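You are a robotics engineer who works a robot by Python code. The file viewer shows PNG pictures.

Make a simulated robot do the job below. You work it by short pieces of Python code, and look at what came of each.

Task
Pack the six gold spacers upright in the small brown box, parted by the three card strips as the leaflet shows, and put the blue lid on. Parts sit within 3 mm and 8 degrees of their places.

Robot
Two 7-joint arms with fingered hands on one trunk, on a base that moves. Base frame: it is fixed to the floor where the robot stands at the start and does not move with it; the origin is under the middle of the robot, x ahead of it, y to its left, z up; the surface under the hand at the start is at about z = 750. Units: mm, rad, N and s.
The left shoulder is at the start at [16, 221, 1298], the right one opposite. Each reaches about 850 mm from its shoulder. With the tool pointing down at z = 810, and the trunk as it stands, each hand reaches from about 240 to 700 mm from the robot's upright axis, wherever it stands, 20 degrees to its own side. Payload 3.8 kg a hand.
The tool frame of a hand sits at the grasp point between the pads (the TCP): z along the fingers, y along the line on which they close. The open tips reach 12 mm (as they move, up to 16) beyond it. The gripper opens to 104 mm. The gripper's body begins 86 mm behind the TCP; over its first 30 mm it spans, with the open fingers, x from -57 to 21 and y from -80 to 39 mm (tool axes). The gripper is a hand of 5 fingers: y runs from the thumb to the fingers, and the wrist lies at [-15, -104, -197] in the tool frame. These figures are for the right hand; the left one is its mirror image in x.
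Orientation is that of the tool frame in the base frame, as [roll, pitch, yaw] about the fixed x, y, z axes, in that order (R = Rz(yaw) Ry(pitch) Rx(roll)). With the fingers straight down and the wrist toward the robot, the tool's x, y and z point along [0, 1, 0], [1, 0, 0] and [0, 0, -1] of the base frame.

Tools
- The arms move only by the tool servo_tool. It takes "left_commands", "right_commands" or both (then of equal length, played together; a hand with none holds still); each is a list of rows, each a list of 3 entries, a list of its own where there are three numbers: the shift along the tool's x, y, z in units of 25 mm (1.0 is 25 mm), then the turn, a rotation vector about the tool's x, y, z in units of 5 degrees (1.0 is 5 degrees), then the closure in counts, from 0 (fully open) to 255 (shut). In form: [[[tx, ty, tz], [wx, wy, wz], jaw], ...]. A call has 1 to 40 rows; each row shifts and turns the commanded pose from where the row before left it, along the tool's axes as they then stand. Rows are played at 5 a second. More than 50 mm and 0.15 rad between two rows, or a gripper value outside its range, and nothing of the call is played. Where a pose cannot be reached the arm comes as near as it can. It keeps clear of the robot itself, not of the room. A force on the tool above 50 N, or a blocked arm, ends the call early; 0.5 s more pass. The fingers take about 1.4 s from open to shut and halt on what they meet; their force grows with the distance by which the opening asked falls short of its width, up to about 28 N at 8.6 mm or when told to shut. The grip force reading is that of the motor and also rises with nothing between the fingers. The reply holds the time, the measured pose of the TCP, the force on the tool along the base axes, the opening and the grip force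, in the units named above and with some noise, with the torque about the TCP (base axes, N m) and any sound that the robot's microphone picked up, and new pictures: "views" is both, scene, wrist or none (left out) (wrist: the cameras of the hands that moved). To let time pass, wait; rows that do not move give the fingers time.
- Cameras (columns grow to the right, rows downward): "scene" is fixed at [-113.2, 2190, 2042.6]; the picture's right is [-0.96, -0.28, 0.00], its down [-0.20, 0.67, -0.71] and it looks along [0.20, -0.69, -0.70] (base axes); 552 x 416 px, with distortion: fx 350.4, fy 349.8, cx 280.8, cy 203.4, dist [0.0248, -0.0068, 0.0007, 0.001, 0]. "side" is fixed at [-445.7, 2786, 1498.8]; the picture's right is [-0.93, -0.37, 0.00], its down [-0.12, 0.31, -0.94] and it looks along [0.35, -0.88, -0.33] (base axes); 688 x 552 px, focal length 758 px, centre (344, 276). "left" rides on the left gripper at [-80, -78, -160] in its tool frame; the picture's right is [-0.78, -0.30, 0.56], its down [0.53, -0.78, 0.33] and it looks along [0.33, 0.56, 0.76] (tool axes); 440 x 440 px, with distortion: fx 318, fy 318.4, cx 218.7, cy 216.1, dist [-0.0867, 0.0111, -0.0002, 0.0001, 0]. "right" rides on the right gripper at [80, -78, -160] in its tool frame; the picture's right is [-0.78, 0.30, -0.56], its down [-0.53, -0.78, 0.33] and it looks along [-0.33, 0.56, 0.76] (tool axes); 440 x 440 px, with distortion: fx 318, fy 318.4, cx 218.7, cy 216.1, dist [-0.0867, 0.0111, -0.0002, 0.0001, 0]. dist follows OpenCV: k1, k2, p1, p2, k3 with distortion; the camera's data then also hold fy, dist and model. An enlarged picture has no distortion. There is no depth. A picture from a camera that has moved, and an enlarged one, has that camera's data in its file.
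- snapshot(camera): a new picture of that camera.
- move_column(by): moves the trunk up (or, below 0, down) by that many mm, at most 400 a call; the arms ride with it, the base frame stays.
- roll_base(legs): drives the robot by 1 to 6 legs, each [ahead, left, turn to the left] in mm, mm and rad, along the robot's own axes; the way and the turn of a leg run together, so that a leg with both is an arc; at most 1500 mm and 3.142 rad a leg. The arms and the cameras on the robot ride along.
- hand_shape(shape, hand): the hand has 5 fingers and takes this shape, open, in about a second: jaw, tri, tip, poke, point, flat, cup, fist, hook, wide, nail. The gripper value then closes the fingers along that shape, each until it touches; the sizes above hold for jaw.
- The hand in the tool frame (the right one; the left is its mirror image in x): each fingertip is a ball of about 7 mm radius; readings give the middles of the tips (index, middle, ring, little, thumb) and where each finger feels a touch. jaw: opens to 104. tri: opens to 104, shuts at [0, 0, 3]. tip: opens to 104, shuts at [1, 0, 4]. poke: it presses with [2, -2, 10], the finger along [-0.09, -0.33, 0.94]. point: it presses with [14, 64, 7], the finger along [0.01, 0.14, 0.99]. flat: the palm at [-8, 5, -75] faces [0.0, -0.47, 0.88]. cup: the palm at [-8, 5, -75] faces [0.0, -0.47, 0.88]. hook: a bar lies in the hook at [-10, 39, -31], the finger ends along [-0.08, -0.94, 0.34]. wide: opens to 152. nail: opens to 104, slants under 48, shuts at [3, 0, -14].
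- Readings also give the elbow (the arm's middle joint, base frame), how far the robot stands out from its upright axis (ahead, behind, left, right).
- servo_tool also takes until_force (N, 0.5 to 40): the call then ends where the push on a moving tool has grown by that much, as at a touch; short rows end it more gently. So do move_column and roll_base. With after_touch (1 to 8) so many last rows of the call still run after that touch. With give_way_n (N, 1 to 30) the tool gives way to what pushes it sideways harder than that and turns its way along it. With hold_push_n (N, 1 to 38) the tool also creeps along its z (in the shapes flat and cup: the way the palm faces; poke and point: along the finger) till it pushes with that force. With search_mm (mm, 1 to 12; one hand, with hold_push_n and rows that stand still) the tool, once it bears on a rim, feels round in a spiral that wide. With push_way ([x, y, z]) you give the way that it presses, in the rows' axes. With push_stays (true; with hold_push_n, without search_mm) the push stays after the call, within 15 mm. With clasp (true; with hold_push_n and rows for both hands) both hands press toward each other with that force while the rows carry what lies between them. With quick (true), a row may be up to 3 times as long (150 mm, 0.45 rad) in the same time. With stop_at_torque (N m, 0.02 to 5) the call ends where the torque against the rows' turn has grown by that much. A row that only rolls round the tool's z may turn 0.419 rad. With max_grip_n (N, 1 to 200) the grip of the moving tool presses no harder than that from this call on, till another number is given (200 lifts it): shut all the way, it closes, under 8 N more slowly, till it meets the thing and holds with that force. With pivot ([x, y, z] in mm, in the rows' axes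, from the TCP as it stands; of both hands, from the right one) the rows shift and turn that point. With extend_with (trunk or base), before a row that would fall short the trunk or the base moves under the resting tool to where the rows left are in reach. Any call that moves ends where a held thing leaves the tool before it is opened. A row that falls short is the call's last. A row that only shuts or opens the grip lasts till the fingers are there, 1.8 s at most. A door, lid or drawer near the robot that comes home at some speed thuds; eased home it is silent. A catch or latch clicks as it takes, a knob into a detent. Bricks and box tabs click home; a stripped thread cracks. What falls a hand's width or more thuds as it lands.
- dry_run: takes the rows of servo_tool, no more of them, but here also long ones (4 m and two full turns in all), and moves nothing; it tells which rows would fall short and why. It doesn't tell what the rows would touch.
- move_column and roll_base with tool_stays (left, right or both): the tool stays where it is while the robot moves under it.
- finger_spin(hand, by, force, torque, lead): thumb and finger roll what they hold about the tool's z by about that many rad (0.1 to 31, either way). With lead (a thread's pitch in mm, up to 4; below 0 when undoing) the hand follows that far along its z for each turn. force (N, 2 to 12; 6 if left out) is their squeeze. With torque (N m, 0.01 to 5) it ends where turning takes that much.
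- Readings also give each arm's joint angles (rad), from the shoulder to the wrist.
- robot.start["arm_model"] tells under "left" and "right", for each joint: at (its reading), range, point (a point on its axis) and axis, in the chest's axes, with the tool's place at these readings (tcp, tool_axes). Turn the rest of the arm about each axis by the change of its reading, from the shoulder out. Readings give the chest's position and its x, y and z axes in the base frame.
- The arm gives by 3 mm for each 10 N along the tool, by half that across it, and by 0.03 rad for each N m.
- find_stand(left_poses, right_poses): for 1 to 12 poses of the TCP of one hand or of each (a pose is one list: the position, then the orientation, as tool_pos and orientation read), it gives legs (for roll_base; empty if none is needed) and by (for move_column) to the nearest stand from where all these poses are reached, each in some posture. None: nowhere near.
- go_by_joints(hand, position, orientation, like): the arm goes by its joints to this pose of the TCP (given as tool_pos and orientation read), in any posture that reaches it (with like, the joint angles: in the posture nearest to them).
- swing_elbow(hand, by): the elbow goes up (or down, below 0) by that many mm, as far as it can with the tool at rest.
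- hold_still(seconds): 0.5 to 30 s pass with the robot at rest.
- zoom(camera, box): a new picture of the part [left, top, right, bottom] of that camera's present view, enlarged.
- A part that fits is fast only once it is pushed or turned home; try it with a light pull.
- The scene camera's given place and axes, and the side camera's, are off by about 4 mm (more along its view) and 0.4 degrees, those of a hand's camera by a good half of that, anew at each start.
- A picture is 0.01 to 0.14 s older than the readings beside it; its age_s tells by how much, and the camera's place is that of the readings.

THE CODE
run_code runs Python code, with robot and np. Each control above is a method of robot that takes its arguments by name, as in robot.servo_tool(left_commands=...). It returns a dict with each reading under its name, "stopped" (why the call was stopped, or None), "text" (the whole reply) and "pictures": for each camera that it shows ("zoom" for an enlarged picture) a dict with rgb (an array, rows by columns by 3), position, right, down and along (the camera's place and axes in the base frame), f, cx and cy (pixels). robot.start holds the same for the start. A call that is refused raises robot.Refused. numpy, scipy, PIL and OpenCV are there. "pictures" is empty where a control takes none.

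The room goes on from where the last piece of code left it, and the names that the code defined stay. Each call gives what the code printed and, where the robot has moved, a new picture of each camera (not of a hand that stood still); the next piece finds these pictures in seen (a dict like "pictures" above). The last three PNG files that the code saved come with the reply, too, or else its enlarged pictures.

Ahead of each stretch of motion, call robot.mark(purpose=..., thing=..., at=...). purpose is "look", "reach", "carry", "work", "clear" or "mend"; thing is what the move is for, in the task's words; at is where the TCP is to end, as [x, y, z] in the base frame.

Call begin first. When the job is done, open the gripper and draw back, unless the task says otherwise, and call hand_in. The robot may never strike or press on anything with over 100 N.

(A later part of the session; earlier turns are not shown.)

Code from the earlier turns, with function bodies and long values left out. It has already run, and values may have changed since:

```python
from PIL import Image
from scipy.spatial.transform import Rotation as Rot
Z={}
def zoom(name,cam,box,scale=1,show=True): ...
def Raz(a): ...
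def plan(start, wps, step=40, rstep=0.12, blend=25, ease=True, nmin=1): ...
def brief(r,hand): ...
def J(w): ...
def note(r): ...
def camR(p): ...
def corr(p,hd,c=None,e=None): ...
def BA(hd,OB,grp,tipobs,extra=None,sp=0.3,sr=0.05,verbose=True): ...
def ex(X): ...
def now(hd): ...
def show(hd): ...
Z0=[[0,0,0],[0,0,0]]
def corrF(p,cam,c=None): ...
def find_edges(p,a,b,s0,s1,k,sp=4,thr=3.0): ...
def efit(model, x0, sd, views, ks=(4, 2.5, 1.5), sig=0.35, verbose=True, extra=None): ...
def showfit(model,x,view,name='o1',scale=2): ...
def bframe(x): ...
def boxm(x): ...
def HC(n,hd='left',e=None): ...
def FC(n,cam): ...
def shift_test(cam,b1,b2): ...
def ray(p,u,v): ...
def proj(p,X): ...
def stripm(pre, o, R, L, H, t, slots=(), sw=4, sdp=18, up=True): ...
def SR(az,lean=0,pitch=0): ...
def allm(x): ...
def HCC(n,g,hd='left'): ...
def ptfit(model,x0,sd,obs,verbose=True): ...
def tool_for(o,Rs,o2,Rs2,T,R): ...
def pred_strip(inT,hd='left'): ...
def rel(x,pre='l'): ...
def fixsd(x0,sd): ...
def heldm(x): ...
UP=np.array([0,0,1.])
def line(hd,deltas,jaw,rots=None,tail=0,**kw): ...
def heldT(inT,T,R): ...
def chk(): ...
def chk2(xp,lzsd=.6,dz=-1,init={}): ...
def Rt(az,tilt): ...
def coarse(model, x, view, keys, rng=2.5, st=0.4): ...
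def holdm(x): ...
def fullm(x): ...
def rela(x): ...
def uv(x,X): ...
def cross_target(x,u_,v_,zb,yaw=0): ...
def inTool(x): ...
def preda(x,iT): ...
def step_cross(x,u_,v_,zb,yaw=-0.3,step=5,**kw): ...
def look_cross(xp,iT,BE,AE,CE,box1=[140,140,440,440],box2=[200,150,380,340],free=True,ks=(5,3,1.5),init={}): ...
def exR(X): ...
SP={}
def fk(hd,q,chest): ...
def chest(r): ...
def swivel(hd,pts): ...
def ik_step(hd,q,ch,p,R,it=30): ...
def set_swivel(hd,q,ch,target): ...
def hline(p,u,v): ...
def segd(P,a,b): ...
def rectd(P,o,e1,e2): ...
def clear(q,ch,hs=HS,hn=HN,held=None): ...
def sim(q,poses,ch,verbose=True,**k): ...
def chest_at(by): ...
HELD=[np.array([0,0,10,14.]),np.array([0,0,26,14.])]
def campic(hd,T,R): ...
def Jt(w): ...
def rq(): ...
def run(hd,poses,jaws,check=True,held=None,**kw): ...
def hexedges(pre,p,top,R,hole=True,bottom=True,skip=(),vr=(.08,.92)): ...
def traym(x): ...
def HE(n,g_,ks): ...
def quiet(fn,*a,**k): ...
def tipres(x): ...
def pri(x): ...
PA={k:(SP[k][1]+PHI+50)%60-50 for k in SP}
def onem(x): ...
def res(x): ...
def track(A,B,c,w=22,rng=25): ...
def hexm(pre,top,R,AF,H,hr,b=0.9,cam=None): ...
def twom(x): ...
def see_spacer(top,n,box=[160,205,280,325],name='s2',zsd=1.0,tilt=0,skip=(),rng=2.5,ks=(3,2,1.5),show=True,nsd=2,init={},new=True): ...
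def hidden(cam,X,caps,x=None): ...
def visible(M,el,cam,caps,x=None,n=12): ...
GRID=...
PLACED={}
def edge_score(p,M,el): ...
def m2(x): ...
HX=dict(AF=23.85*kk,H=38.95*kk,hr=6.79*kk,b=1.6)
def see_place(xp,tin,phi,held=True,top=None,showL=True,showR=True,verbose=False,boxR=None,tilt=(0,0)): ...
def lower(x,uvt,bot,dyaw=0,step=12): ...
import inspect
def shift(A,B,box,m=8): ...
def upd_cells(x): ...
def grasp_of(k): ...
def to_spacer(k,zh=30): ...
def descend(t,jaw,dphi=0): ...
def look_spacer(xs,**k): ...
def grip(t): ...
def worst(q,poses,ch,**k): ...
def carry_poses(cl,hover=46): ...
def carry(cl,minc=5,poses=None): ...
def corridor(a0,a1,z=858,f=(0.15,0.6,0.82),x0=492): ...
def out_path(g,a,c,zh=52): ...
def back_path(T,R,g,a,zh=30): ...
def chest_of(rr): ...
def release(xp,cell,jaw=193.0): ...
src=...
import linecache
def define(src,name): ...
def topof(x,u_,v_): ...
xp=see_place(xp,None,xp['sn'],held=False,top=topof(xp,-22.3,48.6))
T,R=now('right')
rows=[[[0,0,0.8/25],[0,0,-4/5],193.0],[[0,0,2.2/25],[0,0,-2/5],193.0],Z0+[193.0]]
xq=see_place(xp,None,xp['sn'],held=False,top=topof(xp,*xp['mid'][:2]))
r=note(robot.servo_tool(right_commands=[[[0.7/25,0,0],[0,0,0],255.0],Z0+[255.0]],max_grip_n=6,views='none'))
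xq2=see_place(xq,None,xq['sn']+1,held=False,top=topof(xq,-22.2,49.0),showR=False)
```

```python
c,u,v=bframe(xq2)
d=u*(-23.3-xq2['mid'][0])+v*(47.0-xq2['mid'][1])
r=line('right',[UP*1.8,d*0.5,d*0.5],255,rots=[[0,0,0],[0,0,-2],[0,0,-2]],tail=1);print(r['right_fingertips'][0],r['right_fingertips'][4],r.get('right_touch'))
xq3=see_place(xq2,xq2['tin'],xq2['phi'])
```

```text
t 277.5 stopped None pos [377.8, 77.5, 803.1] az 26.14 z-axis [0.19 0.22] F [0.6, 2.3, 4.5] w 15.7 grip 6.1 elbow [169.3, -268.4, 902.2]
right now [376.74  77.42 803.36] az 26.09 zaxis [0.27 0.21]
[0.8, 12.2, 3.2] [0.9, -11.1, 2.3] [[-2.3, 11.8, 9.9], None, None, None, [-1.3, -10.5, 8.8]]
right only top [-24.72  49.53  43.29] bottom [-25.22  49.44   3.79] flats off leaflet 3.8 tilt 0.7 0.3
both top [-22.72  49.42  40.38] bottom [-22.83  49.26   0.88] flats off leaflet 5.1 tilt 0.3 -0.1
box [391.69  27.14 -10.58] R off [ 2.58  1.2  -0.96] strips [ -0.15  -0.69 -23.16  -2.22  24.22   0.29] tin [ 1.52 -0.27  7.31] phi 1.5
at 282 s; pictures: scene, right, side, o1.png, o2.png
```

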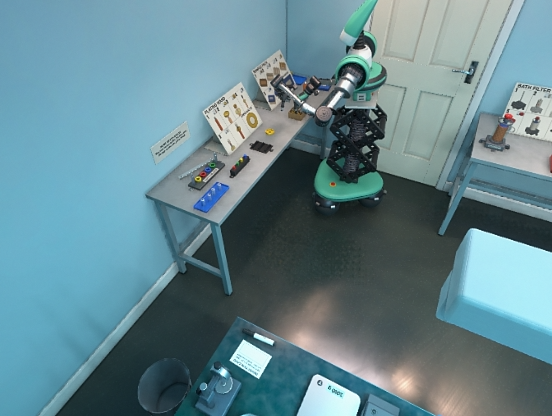

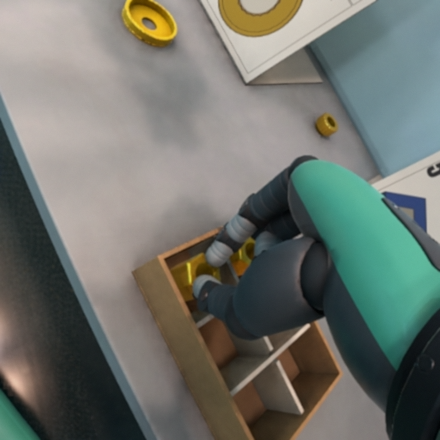

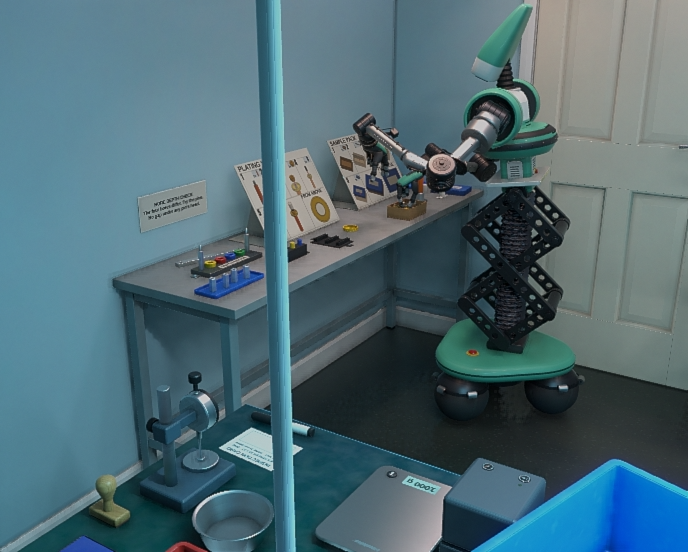

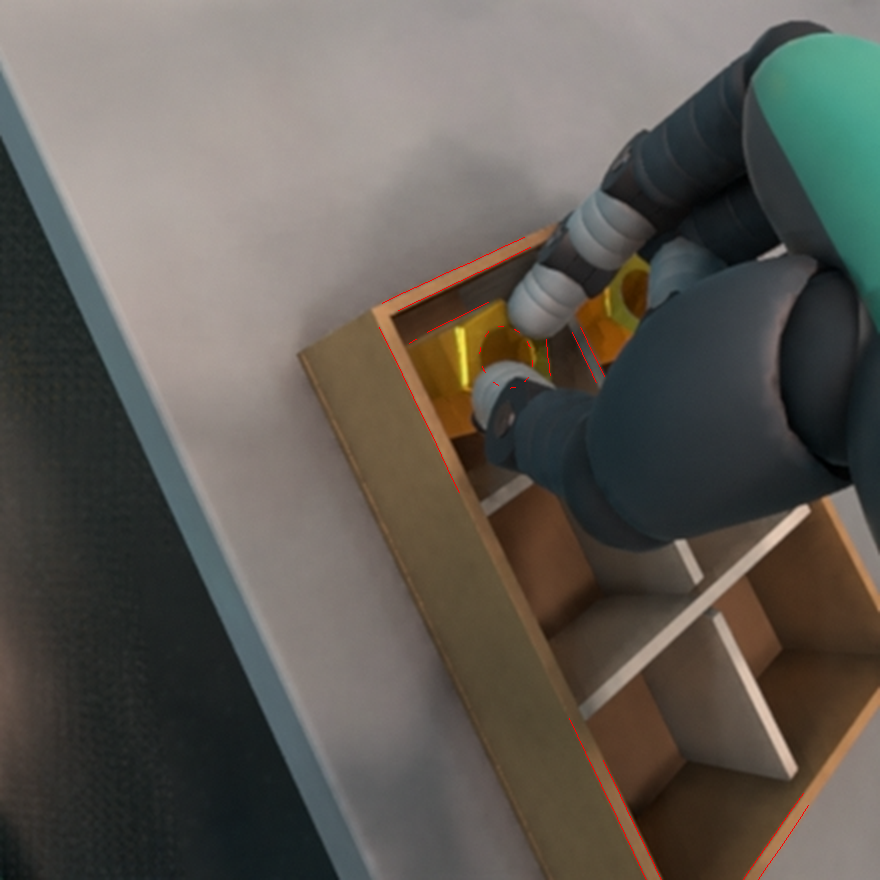

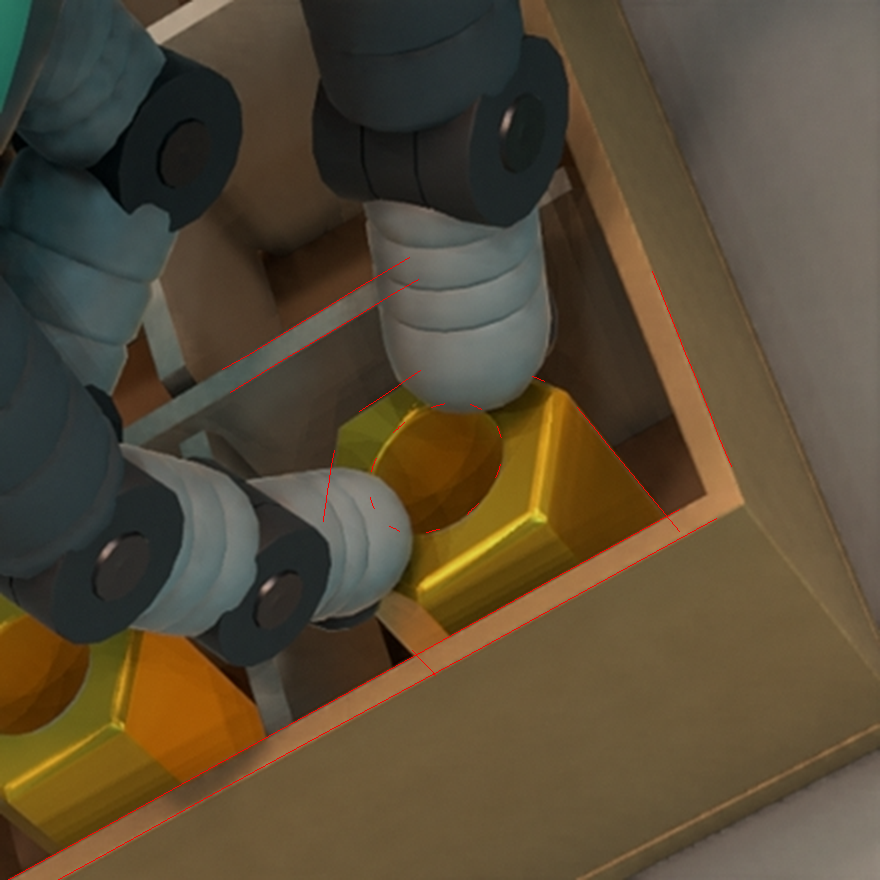

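```python
c,u,v=bframe(xq3)
d=(u*-0.5+v*-0.87)*2.6
r=line('right',[d*0.5,d*0.5],255,tail=2);print(r['right_fingertips'][0],r['right_fingertips'][4],r.get('right_touch'))
xq4=see_place(xq3,None,xq3['sn'],held=False,top=topof(xq3,-23.2,48.4),rng=2)
```

```text
t 285.3 stopped None pos [378.4, 76.6, 803.3] az 26.20 z-axis [0.29 0.27] F [1.7, 2.5, 6.2] w 15.6 grip 6.3 elbow [168.4, -273.5, 898.0]
right now [375.91  75.42 801.66] az 26.03 zaxis [0.31 0.32]
[0.8, 12.2, 3.2] [0.9, -11.1, 2.3] [[-1.1, 12.1, 9.0], None, None, None, [-0.7, -11.5, 9.4]]
right only top [-22.53  48.38  39.5 ] bottom [-22.53  48.38   0.  ] flats off leaflet 3.6 tilt 0.0 0.0
both top [-23.16  48.39  40.28] bottom [-23.16  48.39   0.78] flats off leaflet 3.5 tilt 0.0 0.0
box [391.72  27.12 -10.59] R off [2.46 2.09 0.74] strips [ -0.15  -0.69 -23.16  -2.22  24.24   0.31] tin [1.49 0.1  7.42] phi 3.1
at 290 s; pictures: scene, side, o1.png, o2.png
```

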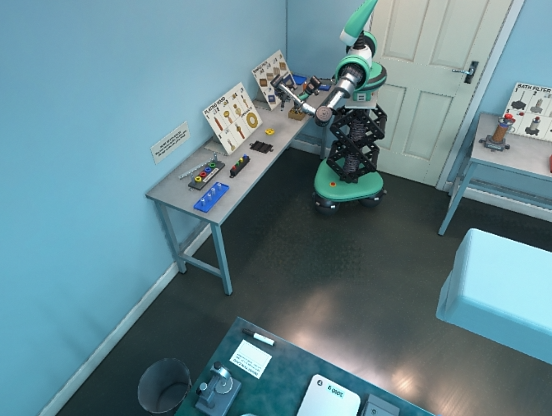

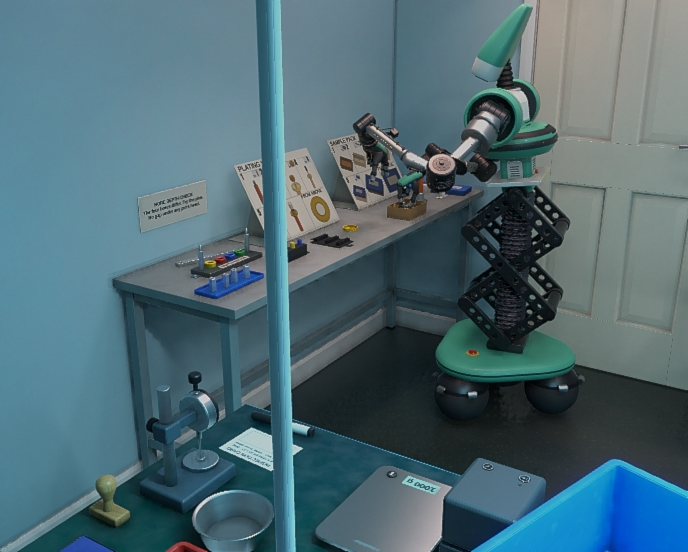

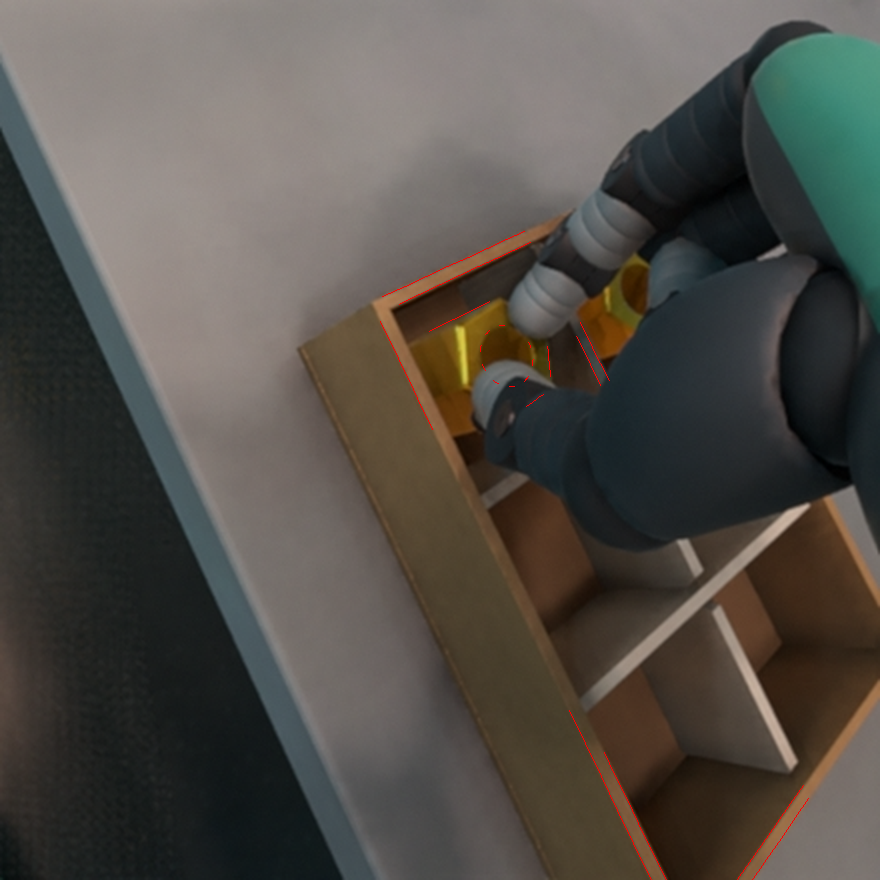

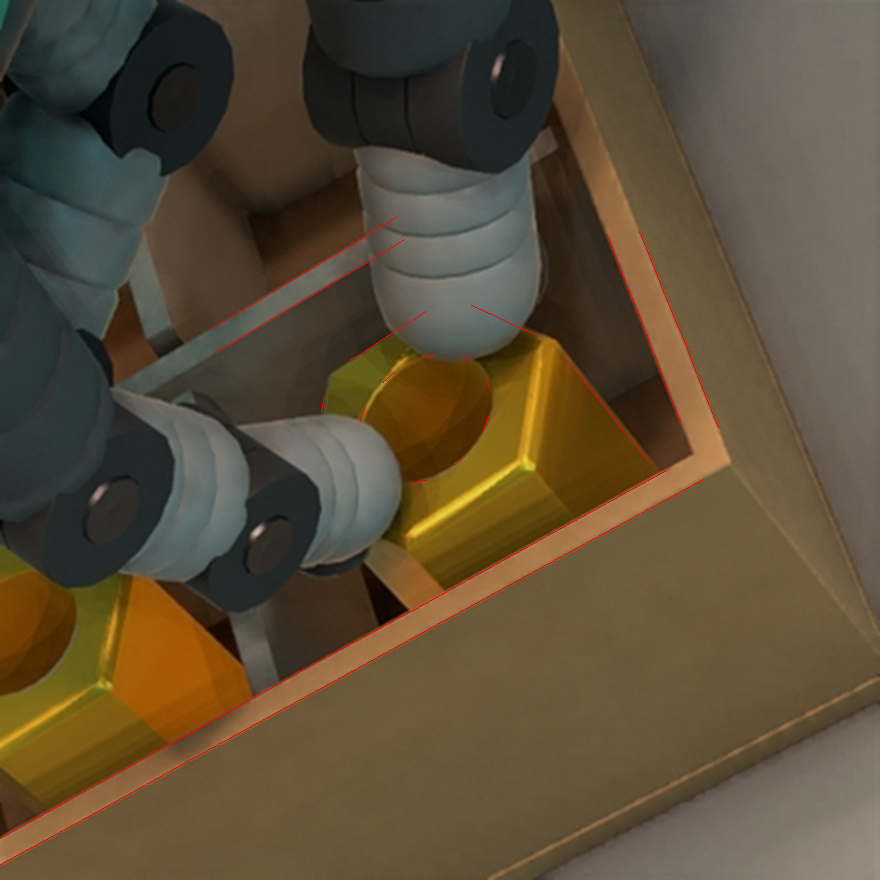

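```python
src=inspect.getsource(see_place).replace("def see_place(xp,tin,phi,held=True,","def see_place(xp,tin,phi,held=True,tsd=None,").replace("ts=1.0 if held else 0","ts=tsd if tsd is not None else (1.0 if held else 0)").replace("def see_place(xp,tin,phi,held=True,tsd=None,top=None,","def see_place(xp,tin,phi,held=True,top=None,tsd=None,")
src=src.replace("    return x\n","    x['_v']=(model,vR,vL,vRs,vLs)\n    return x\n")
src=src.replace("x0=dict(xp,","xp={k:v for k,v in xp.items() if k!='_v'}\n    x0=dict(xp,")
define(src,'see_place')
y=see_place(xq4,None,xq4['sn'],held=False,top=topof(xq4,-23.2,48.4),rng=.6,tsd=2,showL=False,showR=False)
model,vR,vL,vRs,vLs=y['_v'];showfit(model,y,vRs,'o1')
```

```text
right only top [-22.76  48.29  39.5 ] bottom [-21.97  48.34   0.01] flats off leaflet 4.1 tilt -1.0 -0.6
both top [-23.35  48.24  40.27] bottom [-23.44  48.25   0.77] flats off leaflet 5.2 tilt 0.1 0.1
box [391.72  27.09 -10.58] R off [2.45 2.16 0.73] strips [ -0.15  -0.69 -23.16  -2.22  24.24   0.31] tin [ 1.5  -0.14  7.43] phi 1.4
at 295 s; pictures: o1.png
```

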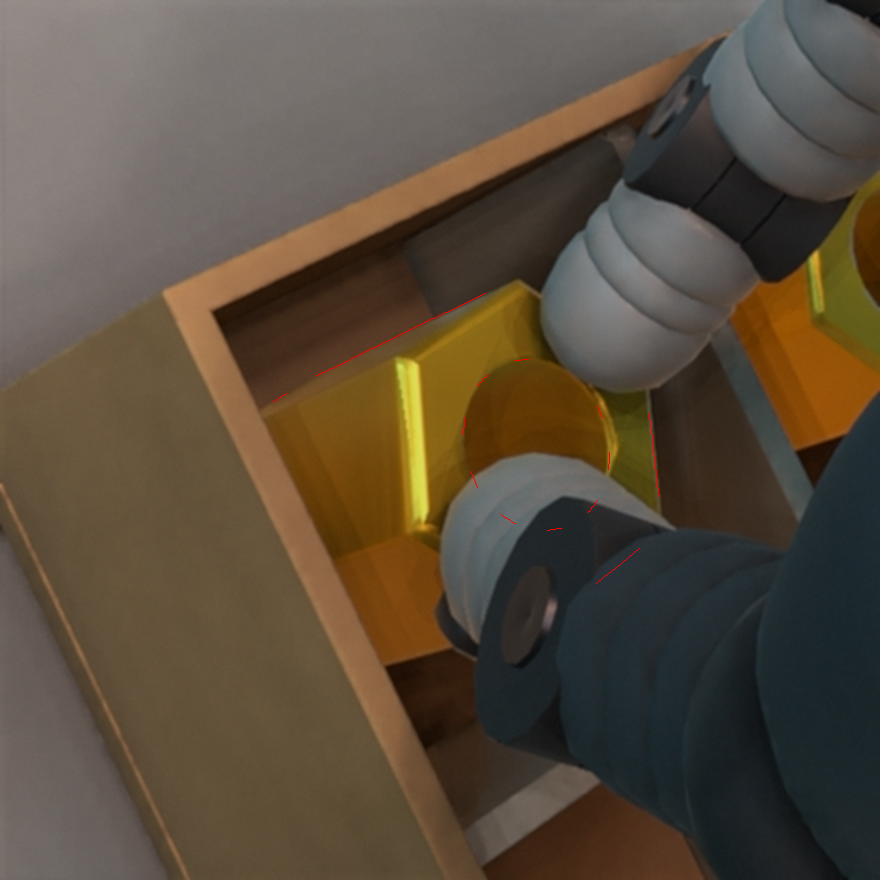

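```python
xp={k:v for k,v in y.items() if k!='_v'};xp['sl']=xp['sp']=0;PLACED[(-1,1)]=(-23.3,48.3,4.3);upd_cells(xp)
AZP=26.0;PHI=12.0
for k in (2,4,3,1):
    a=SP[k][1]+PHI
    while a>5: a-=60
    PA[k]=a
print(PA)
q,ch=rq();print('sw',swivel('right',fk('right',q,ch)[2]),q)
for k in (2,4,3,1):
    for cf in (dict(f=(0.05,0.55,0.8),x0=498),dict(f=(0.0,0.4,0.7),x0=515)):
        CF=cf;poses,g=to_spacer(k);print(k,cf['x0'],end=' ');sim(q,poses,ch)
```

```text
{1: np.float64(-11.785065330393756), 2: np.float64(-1.8952970657303325), 3: np.float64(-28.66793557074383), 4: np.float64(-36.013877918541006), 5: np.float64(-13.711572554951886), 6: np.float64(-40.82746441051974)}
sw (np.float64(29.694957150008875), np.float64(376.237990607902)) [ 0.51  0.27 -1.06  2.04  0.07 -1.46  0.7 ]
2 498 side -29 elbow(509, -417, 846) back 62 iPIP leaf 24 iDIP stem 25 tMCP post 117 elbow table 110 elbow lid 118 elbow | jmarg 0.37 4 e 0.000 sw 56
2 515 side -20 elbow(518, -407, 846) back 62 iPIP leaf 11 iDIP(518, -407, 846) stem 25 tMCP post 117 elbow table 110 elbow lid 118 elbow | jmarg 0.37 4 e 0.000 sw 55
4 498 side -1 elbow(500, -406, 846) back 37 iPIP leaf 27 iDIP stem 27 tMCP post 117 elbow table 110 elbow lid 118 elbow | jmarg 0.37 4 e 0.000 sw 47
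4 515 side 14 elbow(523, -427, 846) back 37 iPIP leaf 18 iDIP(513, -389, 846) stem 28 tMCP post 118 elbow table 110 elbow lid 118 elbow | jmarg 0.37 4 e 0.000 sw 46
3 498 side -10 elbow(502, -409, 846) back 48 iPIP leaf 26 iDIP stem 26 tMCP post 117 elbow table 110 elbow lid 118 elbow | jmarg 0.37 4 e 0.000 sw 50
3 515 side 6 elbow(514, -392, 846) back 48 iPIP leaf 16 iDIP(514, -392, 846) stem 27 tMCP post 118 elbow table 110 elbow lid 117 elbow | jmarg 0.37 4 e 0.000 sw 49
1 498 side -24 elbow(502, -406, 846) back 6 iPIP(643, -488, 836) leaf 26 iDIP stem 25 tMCP post 117 elbow table 110 elbow lid 118 elbow | jmarg 0.37 4 e 0.000 sw 47
1 515 side -11 elbow(513, -386, 846) back 6 iPIP(643, -488, 836) leaf 12 iDIP(513, -386, 846) stem 25 tMCP post 117 elbow table 110 elbow lid 117 elbow | jmarg 0.37 4 e 0.000 sw 46
at 301 s; pictures: none, as the robot has not moved
```

```python
CF=dict(f=(0.05,0.55,0.8),x0=500)
poses,g=to_spacer(2);qq=q.copy();QS=[]
for i,(p,R) in enumerate(poses):
    qq,e=ik_step('right',qq,ch,p,R);QS.append(qq);pts=fk('right',qq,ch)[2];cl=clear(qq,ch);M=R.as_matrix()
    print(i,np.round(p),'az %.0f'%np.degrees(np.arctan2(M[1,1],M[0,1])),'elbow',pts[3].round(),'sw %.0f'%swivel('right',pts)[0],cl['side'],cl['stem'],cl['post'])
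def tuck(q,by):
    tcp,Rm,pts,ax=fk('right',q,ch);z0=pts[3][2];R=Rot.from_matrix(Rm);q=q.copy()
    for _ in range(200):
        t2,_,pts,ax=fk('right',q,ch)
        if pts[3][2]<=z0+by: break
        Jm=np.vstack([np.cross(ax,t2-pts).T/300,ax.T]);nv=np.linalg.svd(Jm)[2][-1]
        z1=fk('right',q+nv*1e-3,ch)[2][3][2]
        if abs(z1-pts[3][2])<2e-3: break
        q=q+nv*0.01*(-1 if z1>pts[3][2] else 1);q,_=ik_step('right',q,ch,tcp,R)
    return q
for i,by in ((11,-40),(12,-60),(13,-70),(13,-85)):
    qt=tuck(QS[i],by);pts=fk('right',qt,ch)[2];print(i,by,pts[3].round(),'sw %.0f'%swivel('right',pts)[0],end=' ');qe=sim(qt,poses[i:]+[(g,Raz(PA[2]))],ch);print(qe.round(2))
```

```text
0 [376.  75. 802.] az 26 elbow [ 166. -274.  899.] sw 30 (193, 'elbow') (140, 'fore') (124, 'elbow')
1 [376.  75. 806.] az 26 elbow [ 167. -274.  900.] sw 30 (194, 'elbow') (139, 'fore') (123, 'elbow')
2 [376.  75. 816.] az 26 elbow [ 170. -272.  901.] sw 30 (197, 'elbow') (138, 'fore') (122, 'elbow')
3 [376.  75. 829.] az 26 elbow [ 174. -269.  902.] sw 30 (200, 'elbow') (136, 'fore') (119, 'elbow')
4 [386.  59. 844.] az 26 elbow [ 179. -278.  906.] sw 31 (191, 'elbow') (130, 'fore') (117, 'elbow')
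5 [405.  25. 846.] az 25 elbow [ 177. -301.  912.] sw 34 (166, 'elbow') (126, 'fore') (122, 'elbow')
6 [425.  -8. 846.] az 23 elbow [ 174. -324.  919.] sw 36 (143, 'elbow') (125, 'fore') (131, 'fore')
7 [444. -42. 846.] az 22 elbow [ 170. -344.  927.] sw 39 (121, 'elbow') (108, 'palm') (124, 'fore')
8 [464. -75. 846.] az 21 elbow [ 167. -362.  935.] sw 42 (102, 'elbow') (86, 'palm') (121, 'fore')
9 [ 480. -110.  846.] az 20 elbow [ 162. -379.  944.] sw 45 (84, 'elbow') (58, 'tMCP') (124, 'fore')
10 [ 492. -147.  846.] az 18 elbow [ 154. -396.  953.] sw 48 (65, 'elbow') (34, 'tMCP') (133, 'fore')
11 [ 500. -185.  846.] az 15 elbow [ 143. -413.  963.] sw 51 (47, 'elbow') (25, 'tMCP') (146, 'fore')
12 [ 504. -224.  846.] az 13 elbow [ 131. -429.  974.] sw 54 (30, 'elbow') (37, 'tMCP') (143, 'tMCP')
13 [ 505. -263.  846.] az 10 elbow [ 116. -445.  986.] sw 57 (12, 'elbow') (61, 'tMCP') (128, 'tMCP')
14 [ 504. -301.  846.] az 8 elbow [ 102. -459. 1000.] sw 61 (-3, 'elbow') (91, 'tMCP') (120, 'tIP')
15 [ 502. -340.  846.] az 5 elbow [  89. -470. 1014.] sw 65 (-16, 'elbow') (114, 'cam') (121, 'tIP')
16 [ 501. -379.  846.] az 3 elbow [  79. -479. 1027.] sw 68 (-26, 'elbow') (131, 'cam') (131, 'tIP')
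17 [ 510. -416.  846.] az 0 elbow [  80. -481. 1031.] sw 69 (-28, 'elbow') (152, 'cam') (154, 'tMCP')
18 [ 541. -437.  846.] az -1 elbow [ 109. -471. 1023.] sw 64 (-14, 'elbow') (172, 'cam') (188, 'tMCP')
19 [ 575. -447.  845.] az -2 elbow [ 142. -456. 1015.] sw 59 (6, 'elbow') (188, 'cam') (217, 'tMCP')
20 [ 594. -453.  836.] az -2 elbow [ 161. -444. 1011.] sw 56 (20, 'elbow') (195, 'cam') (203, 'fore')
21 [ 594. -453.  824.] az -2 elbow [ 161. -442. 1007.] sw 56 (22, 'elbow') (189, 'cam') (197, 'fore')
11 -40 [ 130. -368.  922.] sw 36 side 17 elbow(510, -416, 846) back 62 iPIP leaf 23 iDIP stem 25 tMCP post 120 tIP table 132 elbow lid 134 elbow | jmarg 0.48 4 e 0.000 sw 41
[ 0.55  0.69 -0.09  1.27  0.73 -1.07 -0.1 ]
12 -60 [ 119. -359.  913.] sw 32 side 38 elbow back 62 iPIP leaf 23 iDIP stem 37 tMCP post 120 tIP table 132 elbow lid 131 fore | jmarg 0.49 4 e 0.000 sw 34
[ 0.55  0.62  0.    1.27  0.67 -1.11 -0.16]
13 -70 [ 109. -368.  916.] sw 33 side 42 elbow back 62 iPIP leaf 23 iDIP stem 61 tMCP post 120 tIP table 138 elbow lid 131 fore | jmarg 0.51 4 e 0.000 sw 33
[ 0.55  0.61  0.02  1.27  0.65 -1.12 -0.17]
13 -85 [ 111. -338.  901.] sw 25 side 68 elbow back 62 iPIP leaf 23 iDIP stem 61 tMCP post 119 fore table 130 elbow lid 124 fore | jmarg 0.51 4 e 0.000 sw 25
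[ 0.56  0.53  0.12  1.27  0.57 -1.16 -0.24]
at 303 s; pictures: none, as the robot has not moved
```

```python
def legs_to(k,zh=30,mid=(500,-180,846)):
    T,R=now('right');g=grasp_of(k);a=PA[k];M=R.as_matrix();a1=np.degrees(np.arctan2(M[1,1],M[0,1]))
    az=lambda f:Raz(a+(a1-a)*f)
    p1=[(T,R),(T+UP*4,R),(T+UP*14,R)]
    m=(np.array(mid,float),az(.6))
    A=p1+plan(p1[-1],[(np.r_[T[:2],846],R),(np.array([484,-110,846.]),az(.8)),m],step=40,blend=45)[1:]
    B=[(np.array([507,-225,846.]),az(.5)),(np.array([500,-425,846.]),az(.05)),(np.r_[g[:2],846],Raz(a)),(g+UP*zh,Raz(a))]
    return A,B,g
A,B,g=legs_to(2)
robot.mark(purpose='reach',thing='gold spacer',at=g.round(1).tolist())
n=len(A)-1;jaws=[J(17),J(19)]+list(np.linspace(J(21),Jt(36),5))+[Jt(36)]*(n-7)
r=run('right',A,jaws,max_grip_n=6)
q,ch=rq();print('sw',swivel('right',fk('right',q,ch)[2]),clear(q,ch))
Bp=plan(now('right'),B,step=40,blend=45)
for by in (0,-40,-55,-70): print(by,end=' ');sim(tuck(q,by),Bp,ch)
zoom('b3','left',[195,65,315,200],2);
```

```text
side 51 elbow back 196 lPIP leaf 59 iDIP stem 27 tMCP post 117 elbow table 110 elbow lid 118 elbow | jmarg 0.37 4 e 0.000 sw 50
t 308.3 stopped None pos [499.1, -179.9, 845.5] az 14.62 z-axis [-0.42 -0.35] F [1.1, 0.2, 0.3] w 34.7 grip 0.1 elbow [146.2, -403.8, 959.9]
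right now [ 497.52 -179.97  843.87] az 14.51 zaxis [-0.41 -0.44]
[0.4, 26.0, 3.3] [-1.4, -27.1, 4.2] None
sw (np.float64(49.12243127196101), np.float64(374.72871399352164)) {'side': (54, 'elbow'), 'back': (199, 'lPIP'), 'leaf': (61, 'iDIP'), 'stem': (25, 'tMCP'), 'post': (141, 'fore'), 'table': (151, 'elbow'), 'lid': (147, 'elbow')}
0 side -26 elbow(509, -415, 846) back 62 iPIP leaf 22 iDIP stem 24 tMCP post 121 tMCP table 151 elbow lid 148 elbow | jmarg 0.47 4 e 0.000 sw 55
-40 side 22 elbow back 62 iPIP leaf 22 iDIP stem 24 tMCP post 119 fore table 129 elbow lid 131 elbow | jmarg 0.47 4 e 0.000 sw 39
-55 side 48 elbow back 62 iPIP leaf 22 iDIP stem 24 tMCP post 114 fore table 124 elbow lid 128 fore | jmarg 0.47 4 e 0.000 sw 31
-70 side 76 wrist back 62 iPIP leaf 22 iDIP stem 24 tMCP post 112 fore table 123 elbow lid 121 fore | jmarg 0.47 4 e 0.000 sw 22
at 311 s; pictures: scene, right, side, b3.png
```

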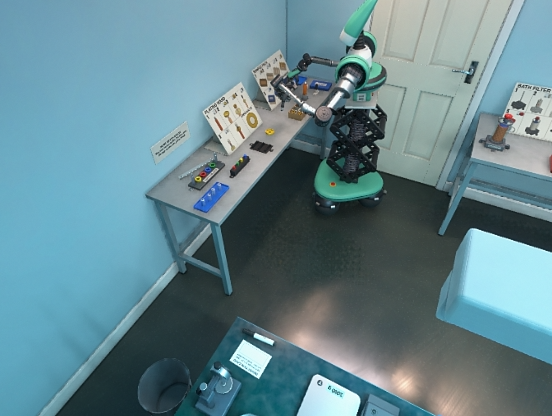

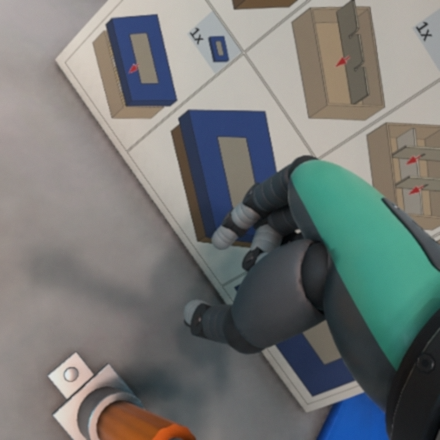

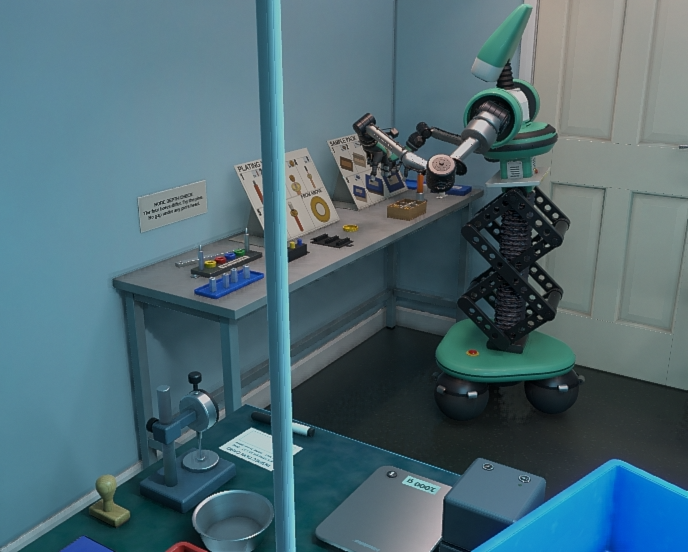

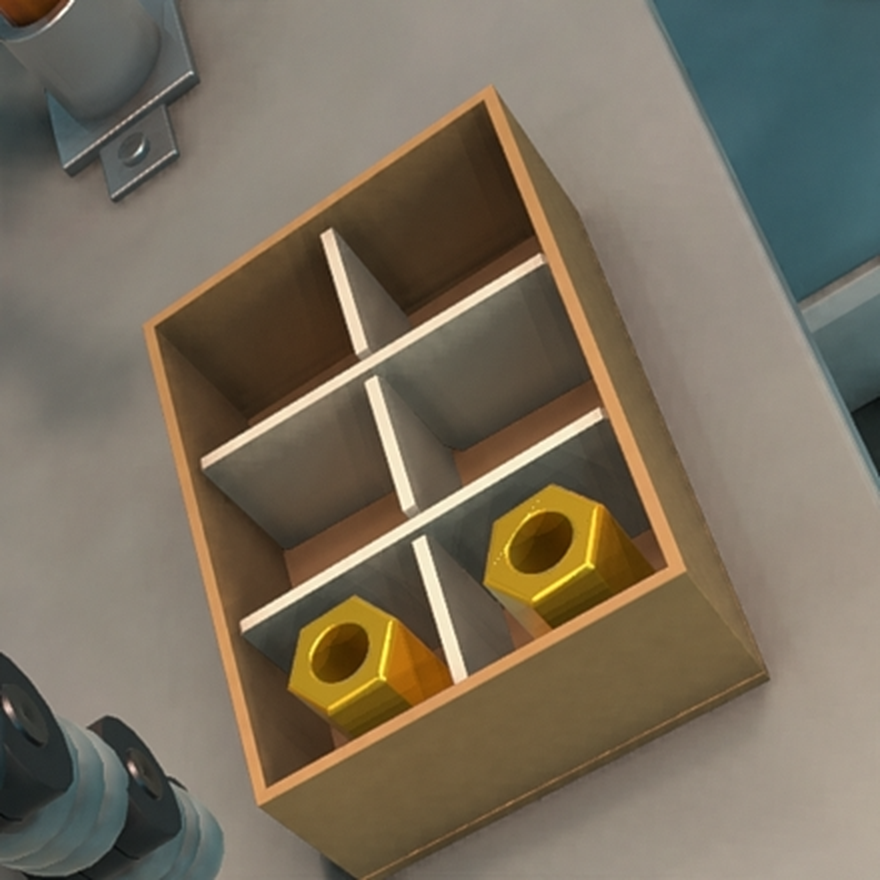

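```python
def survey(xp,H=40.15,show=True):
    xp={k:v for k,v in xp.items() if k!='_v'}
    pl=corr(robot.snapshot(camera='left')['pictures']['left'],'left');camL_=pl['position']
    zoom('pL','left',[195,65,315,200],2,show=False)
    def cam(n):
        p=corr(Z[n],'left');return lambda x:dict(p,position=p['position']+np.array([x['fx'],x['fy'],x['fz']]))
    tops={cl:topof(xp,*P[:2])+UP*(H-39.5) for cl,P in PLACED.items()}
    caps=[(t_-UP*9,t_-UP*30,15.5) for t_ in tops.values()]
    vL=('pL',cam('pL'),visible(fullm(xp),GRID,camL_,caps))
    x=coarse(fullm,xp,vL,[('bx','by')],rng=2.0)
    x,txt=quiet(efit,fullm,x,dict(bx=1,by=1,ba=.6,lu=.8,lda=.6,pv=.6,pda=.9,qv=.6,qda=.9),[vL],ks=(3,2,1.5))
    print('box',np.array([x['bx'],x['by'],x['ba']]),'strips',np.array([x[k] for k in ('lu','lda','pv','pda','qv','qda')]))
    hx=lambda y:hexm('s',np.array([y['sx'],y['sy'],y['sz']]),SR(y['sn']),cam=camL_,**HX)
    ims=[]
    for cl,P in PLACED.items():
        top=topof(x,*P[:2])+UP*(H-39.5);q=proj(pl,[top,top-UP*10]).mean(0)
        zoom('pLs','left',[int(q[0]-33),int(q[1]-33),int(q[0]+33),int(q[1]+33)],2,show=False)
        y=dict(x,sx=top[0],sy=top[1],sz=top[2],sn=x['ba']+30+P[2]);oth=[(t_-UP*9,t_-UP*30,14) for c2,t_ in tops.items() if c2!=cl]
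        v=('pLs',cam('pLs'),visible({**fullm(y),**hx(y)},hexedges('s',pl,top,SR(y['sn'])),camL_,oth,y))
        y=coarse(hx,y,v,[('sx','sy')],rng=1.5,st=.3)
        y,txt=quiet(efit,hx,y,dict(sx=1.5,sy=1.5,sn=4),[v],ks=(4,2.5,1.5))
        w=uv(y,np.array([y['sx'],y['sy'],y['sz']]));off=(y['sn']-y['ba'])%60-30
        print(cl,'u,v',w[:2].round(1),'err %.1f'%np.hypot(w[0]-23.5*cl[0],w[1]-47*cl[1]),'flats off %.1f'%off)
        PLACED[cl]=(round(float(w[0]),1),round(float(w[1]),1),round(float(off),1))
        if show:
            showfit(hx,y,v,'tmp');ims.append(Image.open('tmp.png').crop((220,220,660,660)))
    if show:
        W_=Image.new('RGB',(440*min(3,len(ims)),440*((len(ims)+2)//3)))
        for i,im in enumerate(ims): W_.paste(im,(440*(i%3),440*(i//3)))
        import os;os.remove('tmp.png');W_.save('sv.png')
    return x
xp=survey(xp);upd_cells(xp)
r=note(robot.swing_elbow(hand='right',by=-60));brief(r,'right')
Bp=plan(now('right'),B,step=40,blend=45);q,ch=rq();w,_=worst(q,Bp,ch);print(w)
if min(w.values())>=20:
    r=run('right',Bp,Jt(36))
    k=2;xs,t=look_spacer(dict(sx=SP[k][0][0],sy=SP[k][0][1]+1.5,sz=SP[k][0][2],sn=SP[k][1]),rng=4)
```

```text
box [391.75  27.14 -10.59] strips [ -0.28  -0.61 -23.18  -2.11  24.16  -0.01]
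(1, 1) u,v [22.7 46.1] err 1.2 flats off 3.1
(-1, 1) u,v [-24.1  47.2] err 0.6 flats off 5.1
t 318.4 stopped None pos [498.6, -178.6, 844.4] az 14.68 z-axis [-0.43 -0.29] F [0.5, -0.5, -0.8] w 34.7 grip 0.0 elbow [125.5, -328.1, 898.5]
{'side': 53, 'back': 62, 'leaf': 22, 'stem': 24, 'post': 114, 'table': 124, 'lid': 128}
side 53 elbow back 62 iPIP leaf 22 iDIP stem 24 tMCP post 114 fore table 124 elbow lid 128 fore | jmarg 0.47 4 e 0.000 sw 30
t 322.4 stopped None pos [596.3, -454.0, 825.0] az -1.48 z-axis [-0.2   0.18] F [-1.3, 0.0, 0.0] w 34.7 grip 0.0 elbow [179.4, -386.6, 958.5]
right now [ 596.21 -453.83  823.99] az -1.41 zaxis [-0.25  0.27]
[0.4, 26.0, 3.3] [0.1, -27.3, 3.6] None
sx 591.62(0.05)  sy -450.31(0.06)  sz 794.99(0.15)  sn 47.44(0.22)
top in tool [ 3.15 -4.72 28.62] phi 11.2
at 324 s; pictures: scene, right, side, sv.png, o1.png
```

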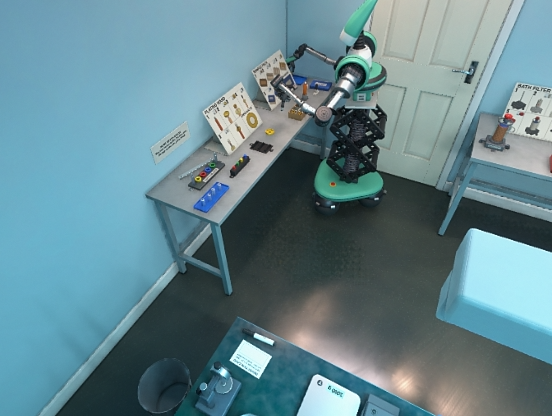

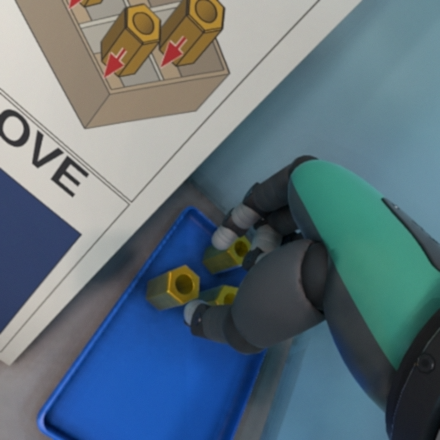

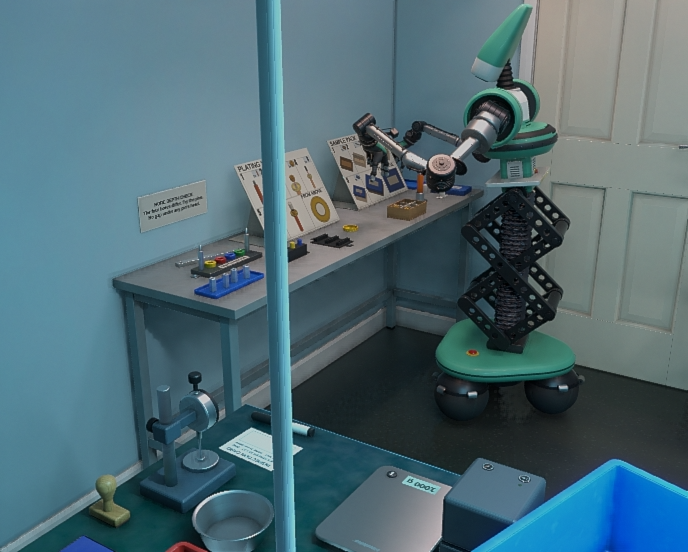

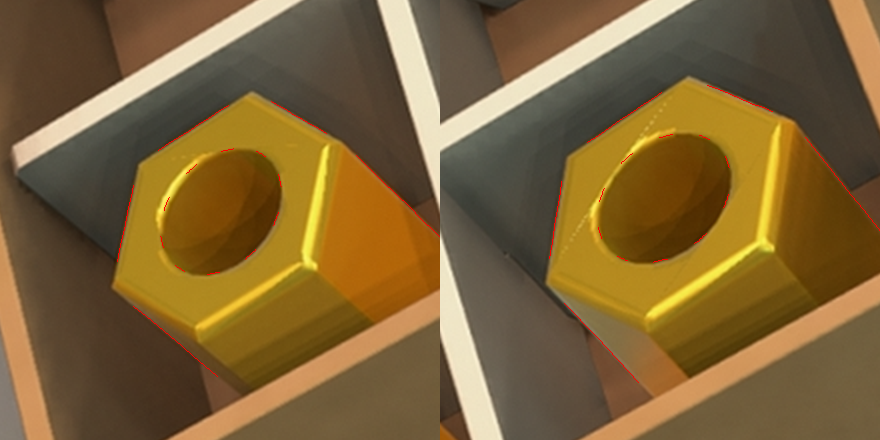

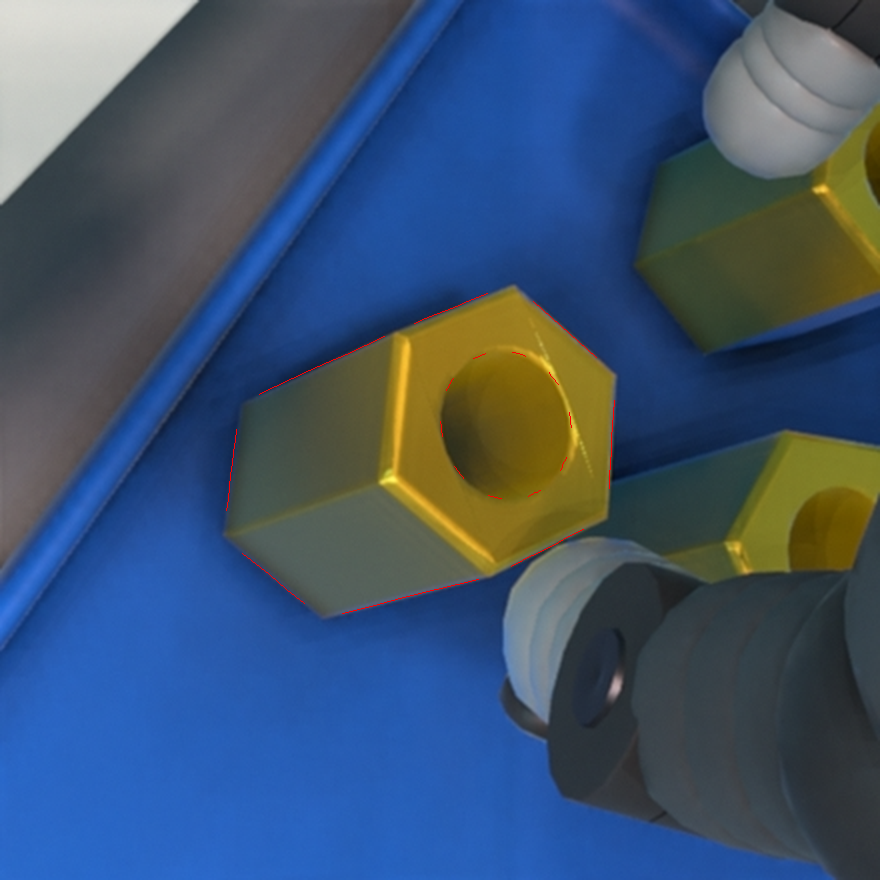

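```python
r=descend(t-np.array([0,0,0.7]),Jt(36),dphi=0.5)
xs,t=look_spacer(xs,rng=3)
```

```text
t 328.5 stopped None pos [592.2, -449.5, 796.1] az -1.42 z-axis [-0.21 -0.34] F [-0.6, -0.5, -0.2] w 34.7 grip 0.1 elbow [173.6, -383.7, 948.1]
right now [ 592.5  -451.52  794.74] az -1.54 zaxis [-0.04 -0.27]
[0.4, 26.0, 3.3] [0.1, -27.3, 3.6] None
sx 592.30(0.05)  sy -452.18(0.05)  sz 794.51(0.11)  sn 46.92(0.20)
top in tool [-0.66 -0.16  0.23] phi 11.5
at 330 s; pictures: scene, right, side, o1.png
```

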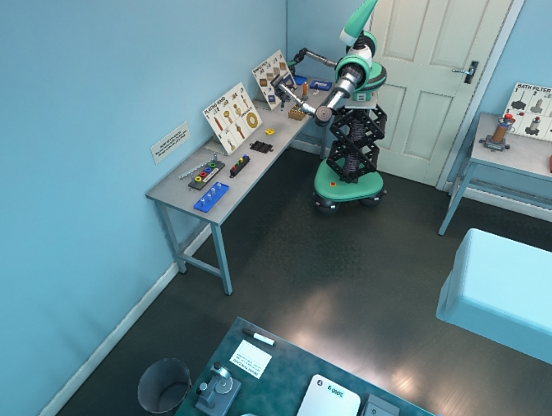

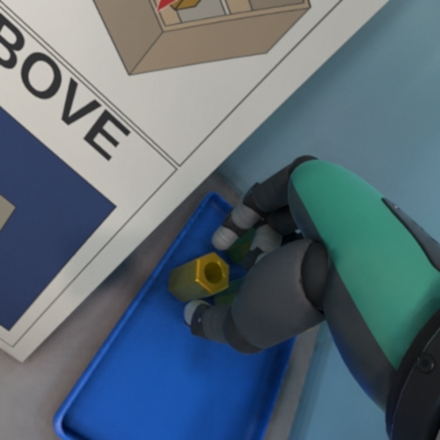

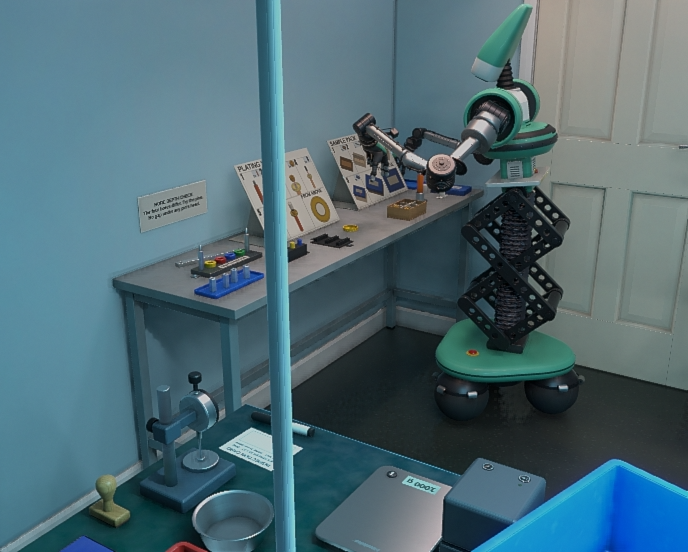

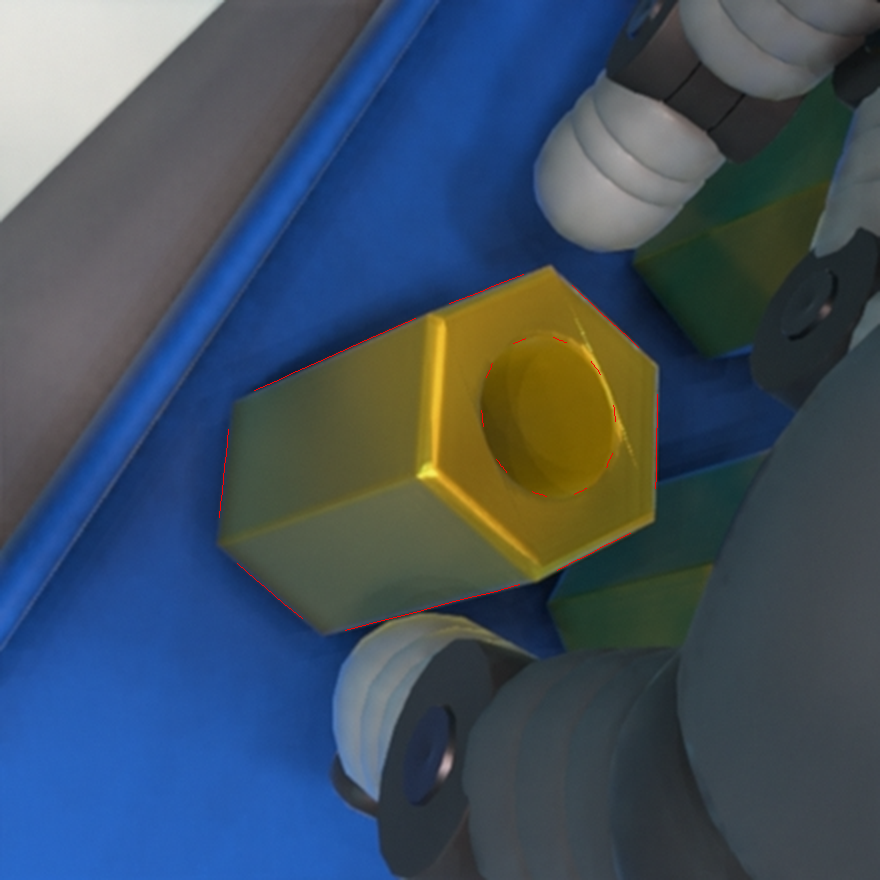

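```python
TIN=np.array([-0.2,-0.65,-0.7])
r=grip(t)
xs,t=look_spacer(dict(xs,sn=xs['sn']+2),skip=('v3',),tilt=1,nsd=4)
def out_path(g,a,c,zh=52):
    cr=corridor(a,AZP,**CF)
    return [(np.r_[g[:2],g[2]+66],Raz(a))]+cr+[(c+UP*(zh+8),Raz(AZP)),(c+UP*zh,Raz(AZP))]
q,ch=rq()
for cf in (dict(f=(0.05,0.55,0.8),x0=498),dict(f=(0.0,0.5,0.8),x0=505)):
    CF=cf;ps,c=carry_poses((1,0));sim(q,ps,ch,held=HELD)
```

```text
t 334.1 stopped None pos [593.9, -449.2, 793.3] az -1.42 z-axis [-0.21 -0.34] F [-1.0, 0.0, 0.5] w 19.4 grip 6.6 elbow [173.6, -383.7, 948.1]
[0.1, 16.4, 3.5] [0.2, -18.4, 3.7] [[1.2, 10.7, 4.3], None, None, None, [-1.2, -14.4, 2.2]]
sx 591.63(0.08)  sy -451.73(0.10)  sz 795.05(0.17)  sn 50.32(0.22)  sl 0.14(0.05)  sp -0.33(0.09)
top in tool [-0.58 -2.09 -0.95] phi 8.2
side 48 elbow back 63 iPIP leaf 26 palm stem 31 tMCP post 115 fore table 111 elbow lid 122 elbow | jmarg 0.38 4 e 0.000 sw 17
side 51 elbow back 63 iPIP leaf 23 iDIP stem 31 tMCP post 115 fore table 111 elbow lid 122 elbow | jmarg 0.38 4 e 0.000 sw 17
at 338 s; pictures: scene, right, side, o1.png
```

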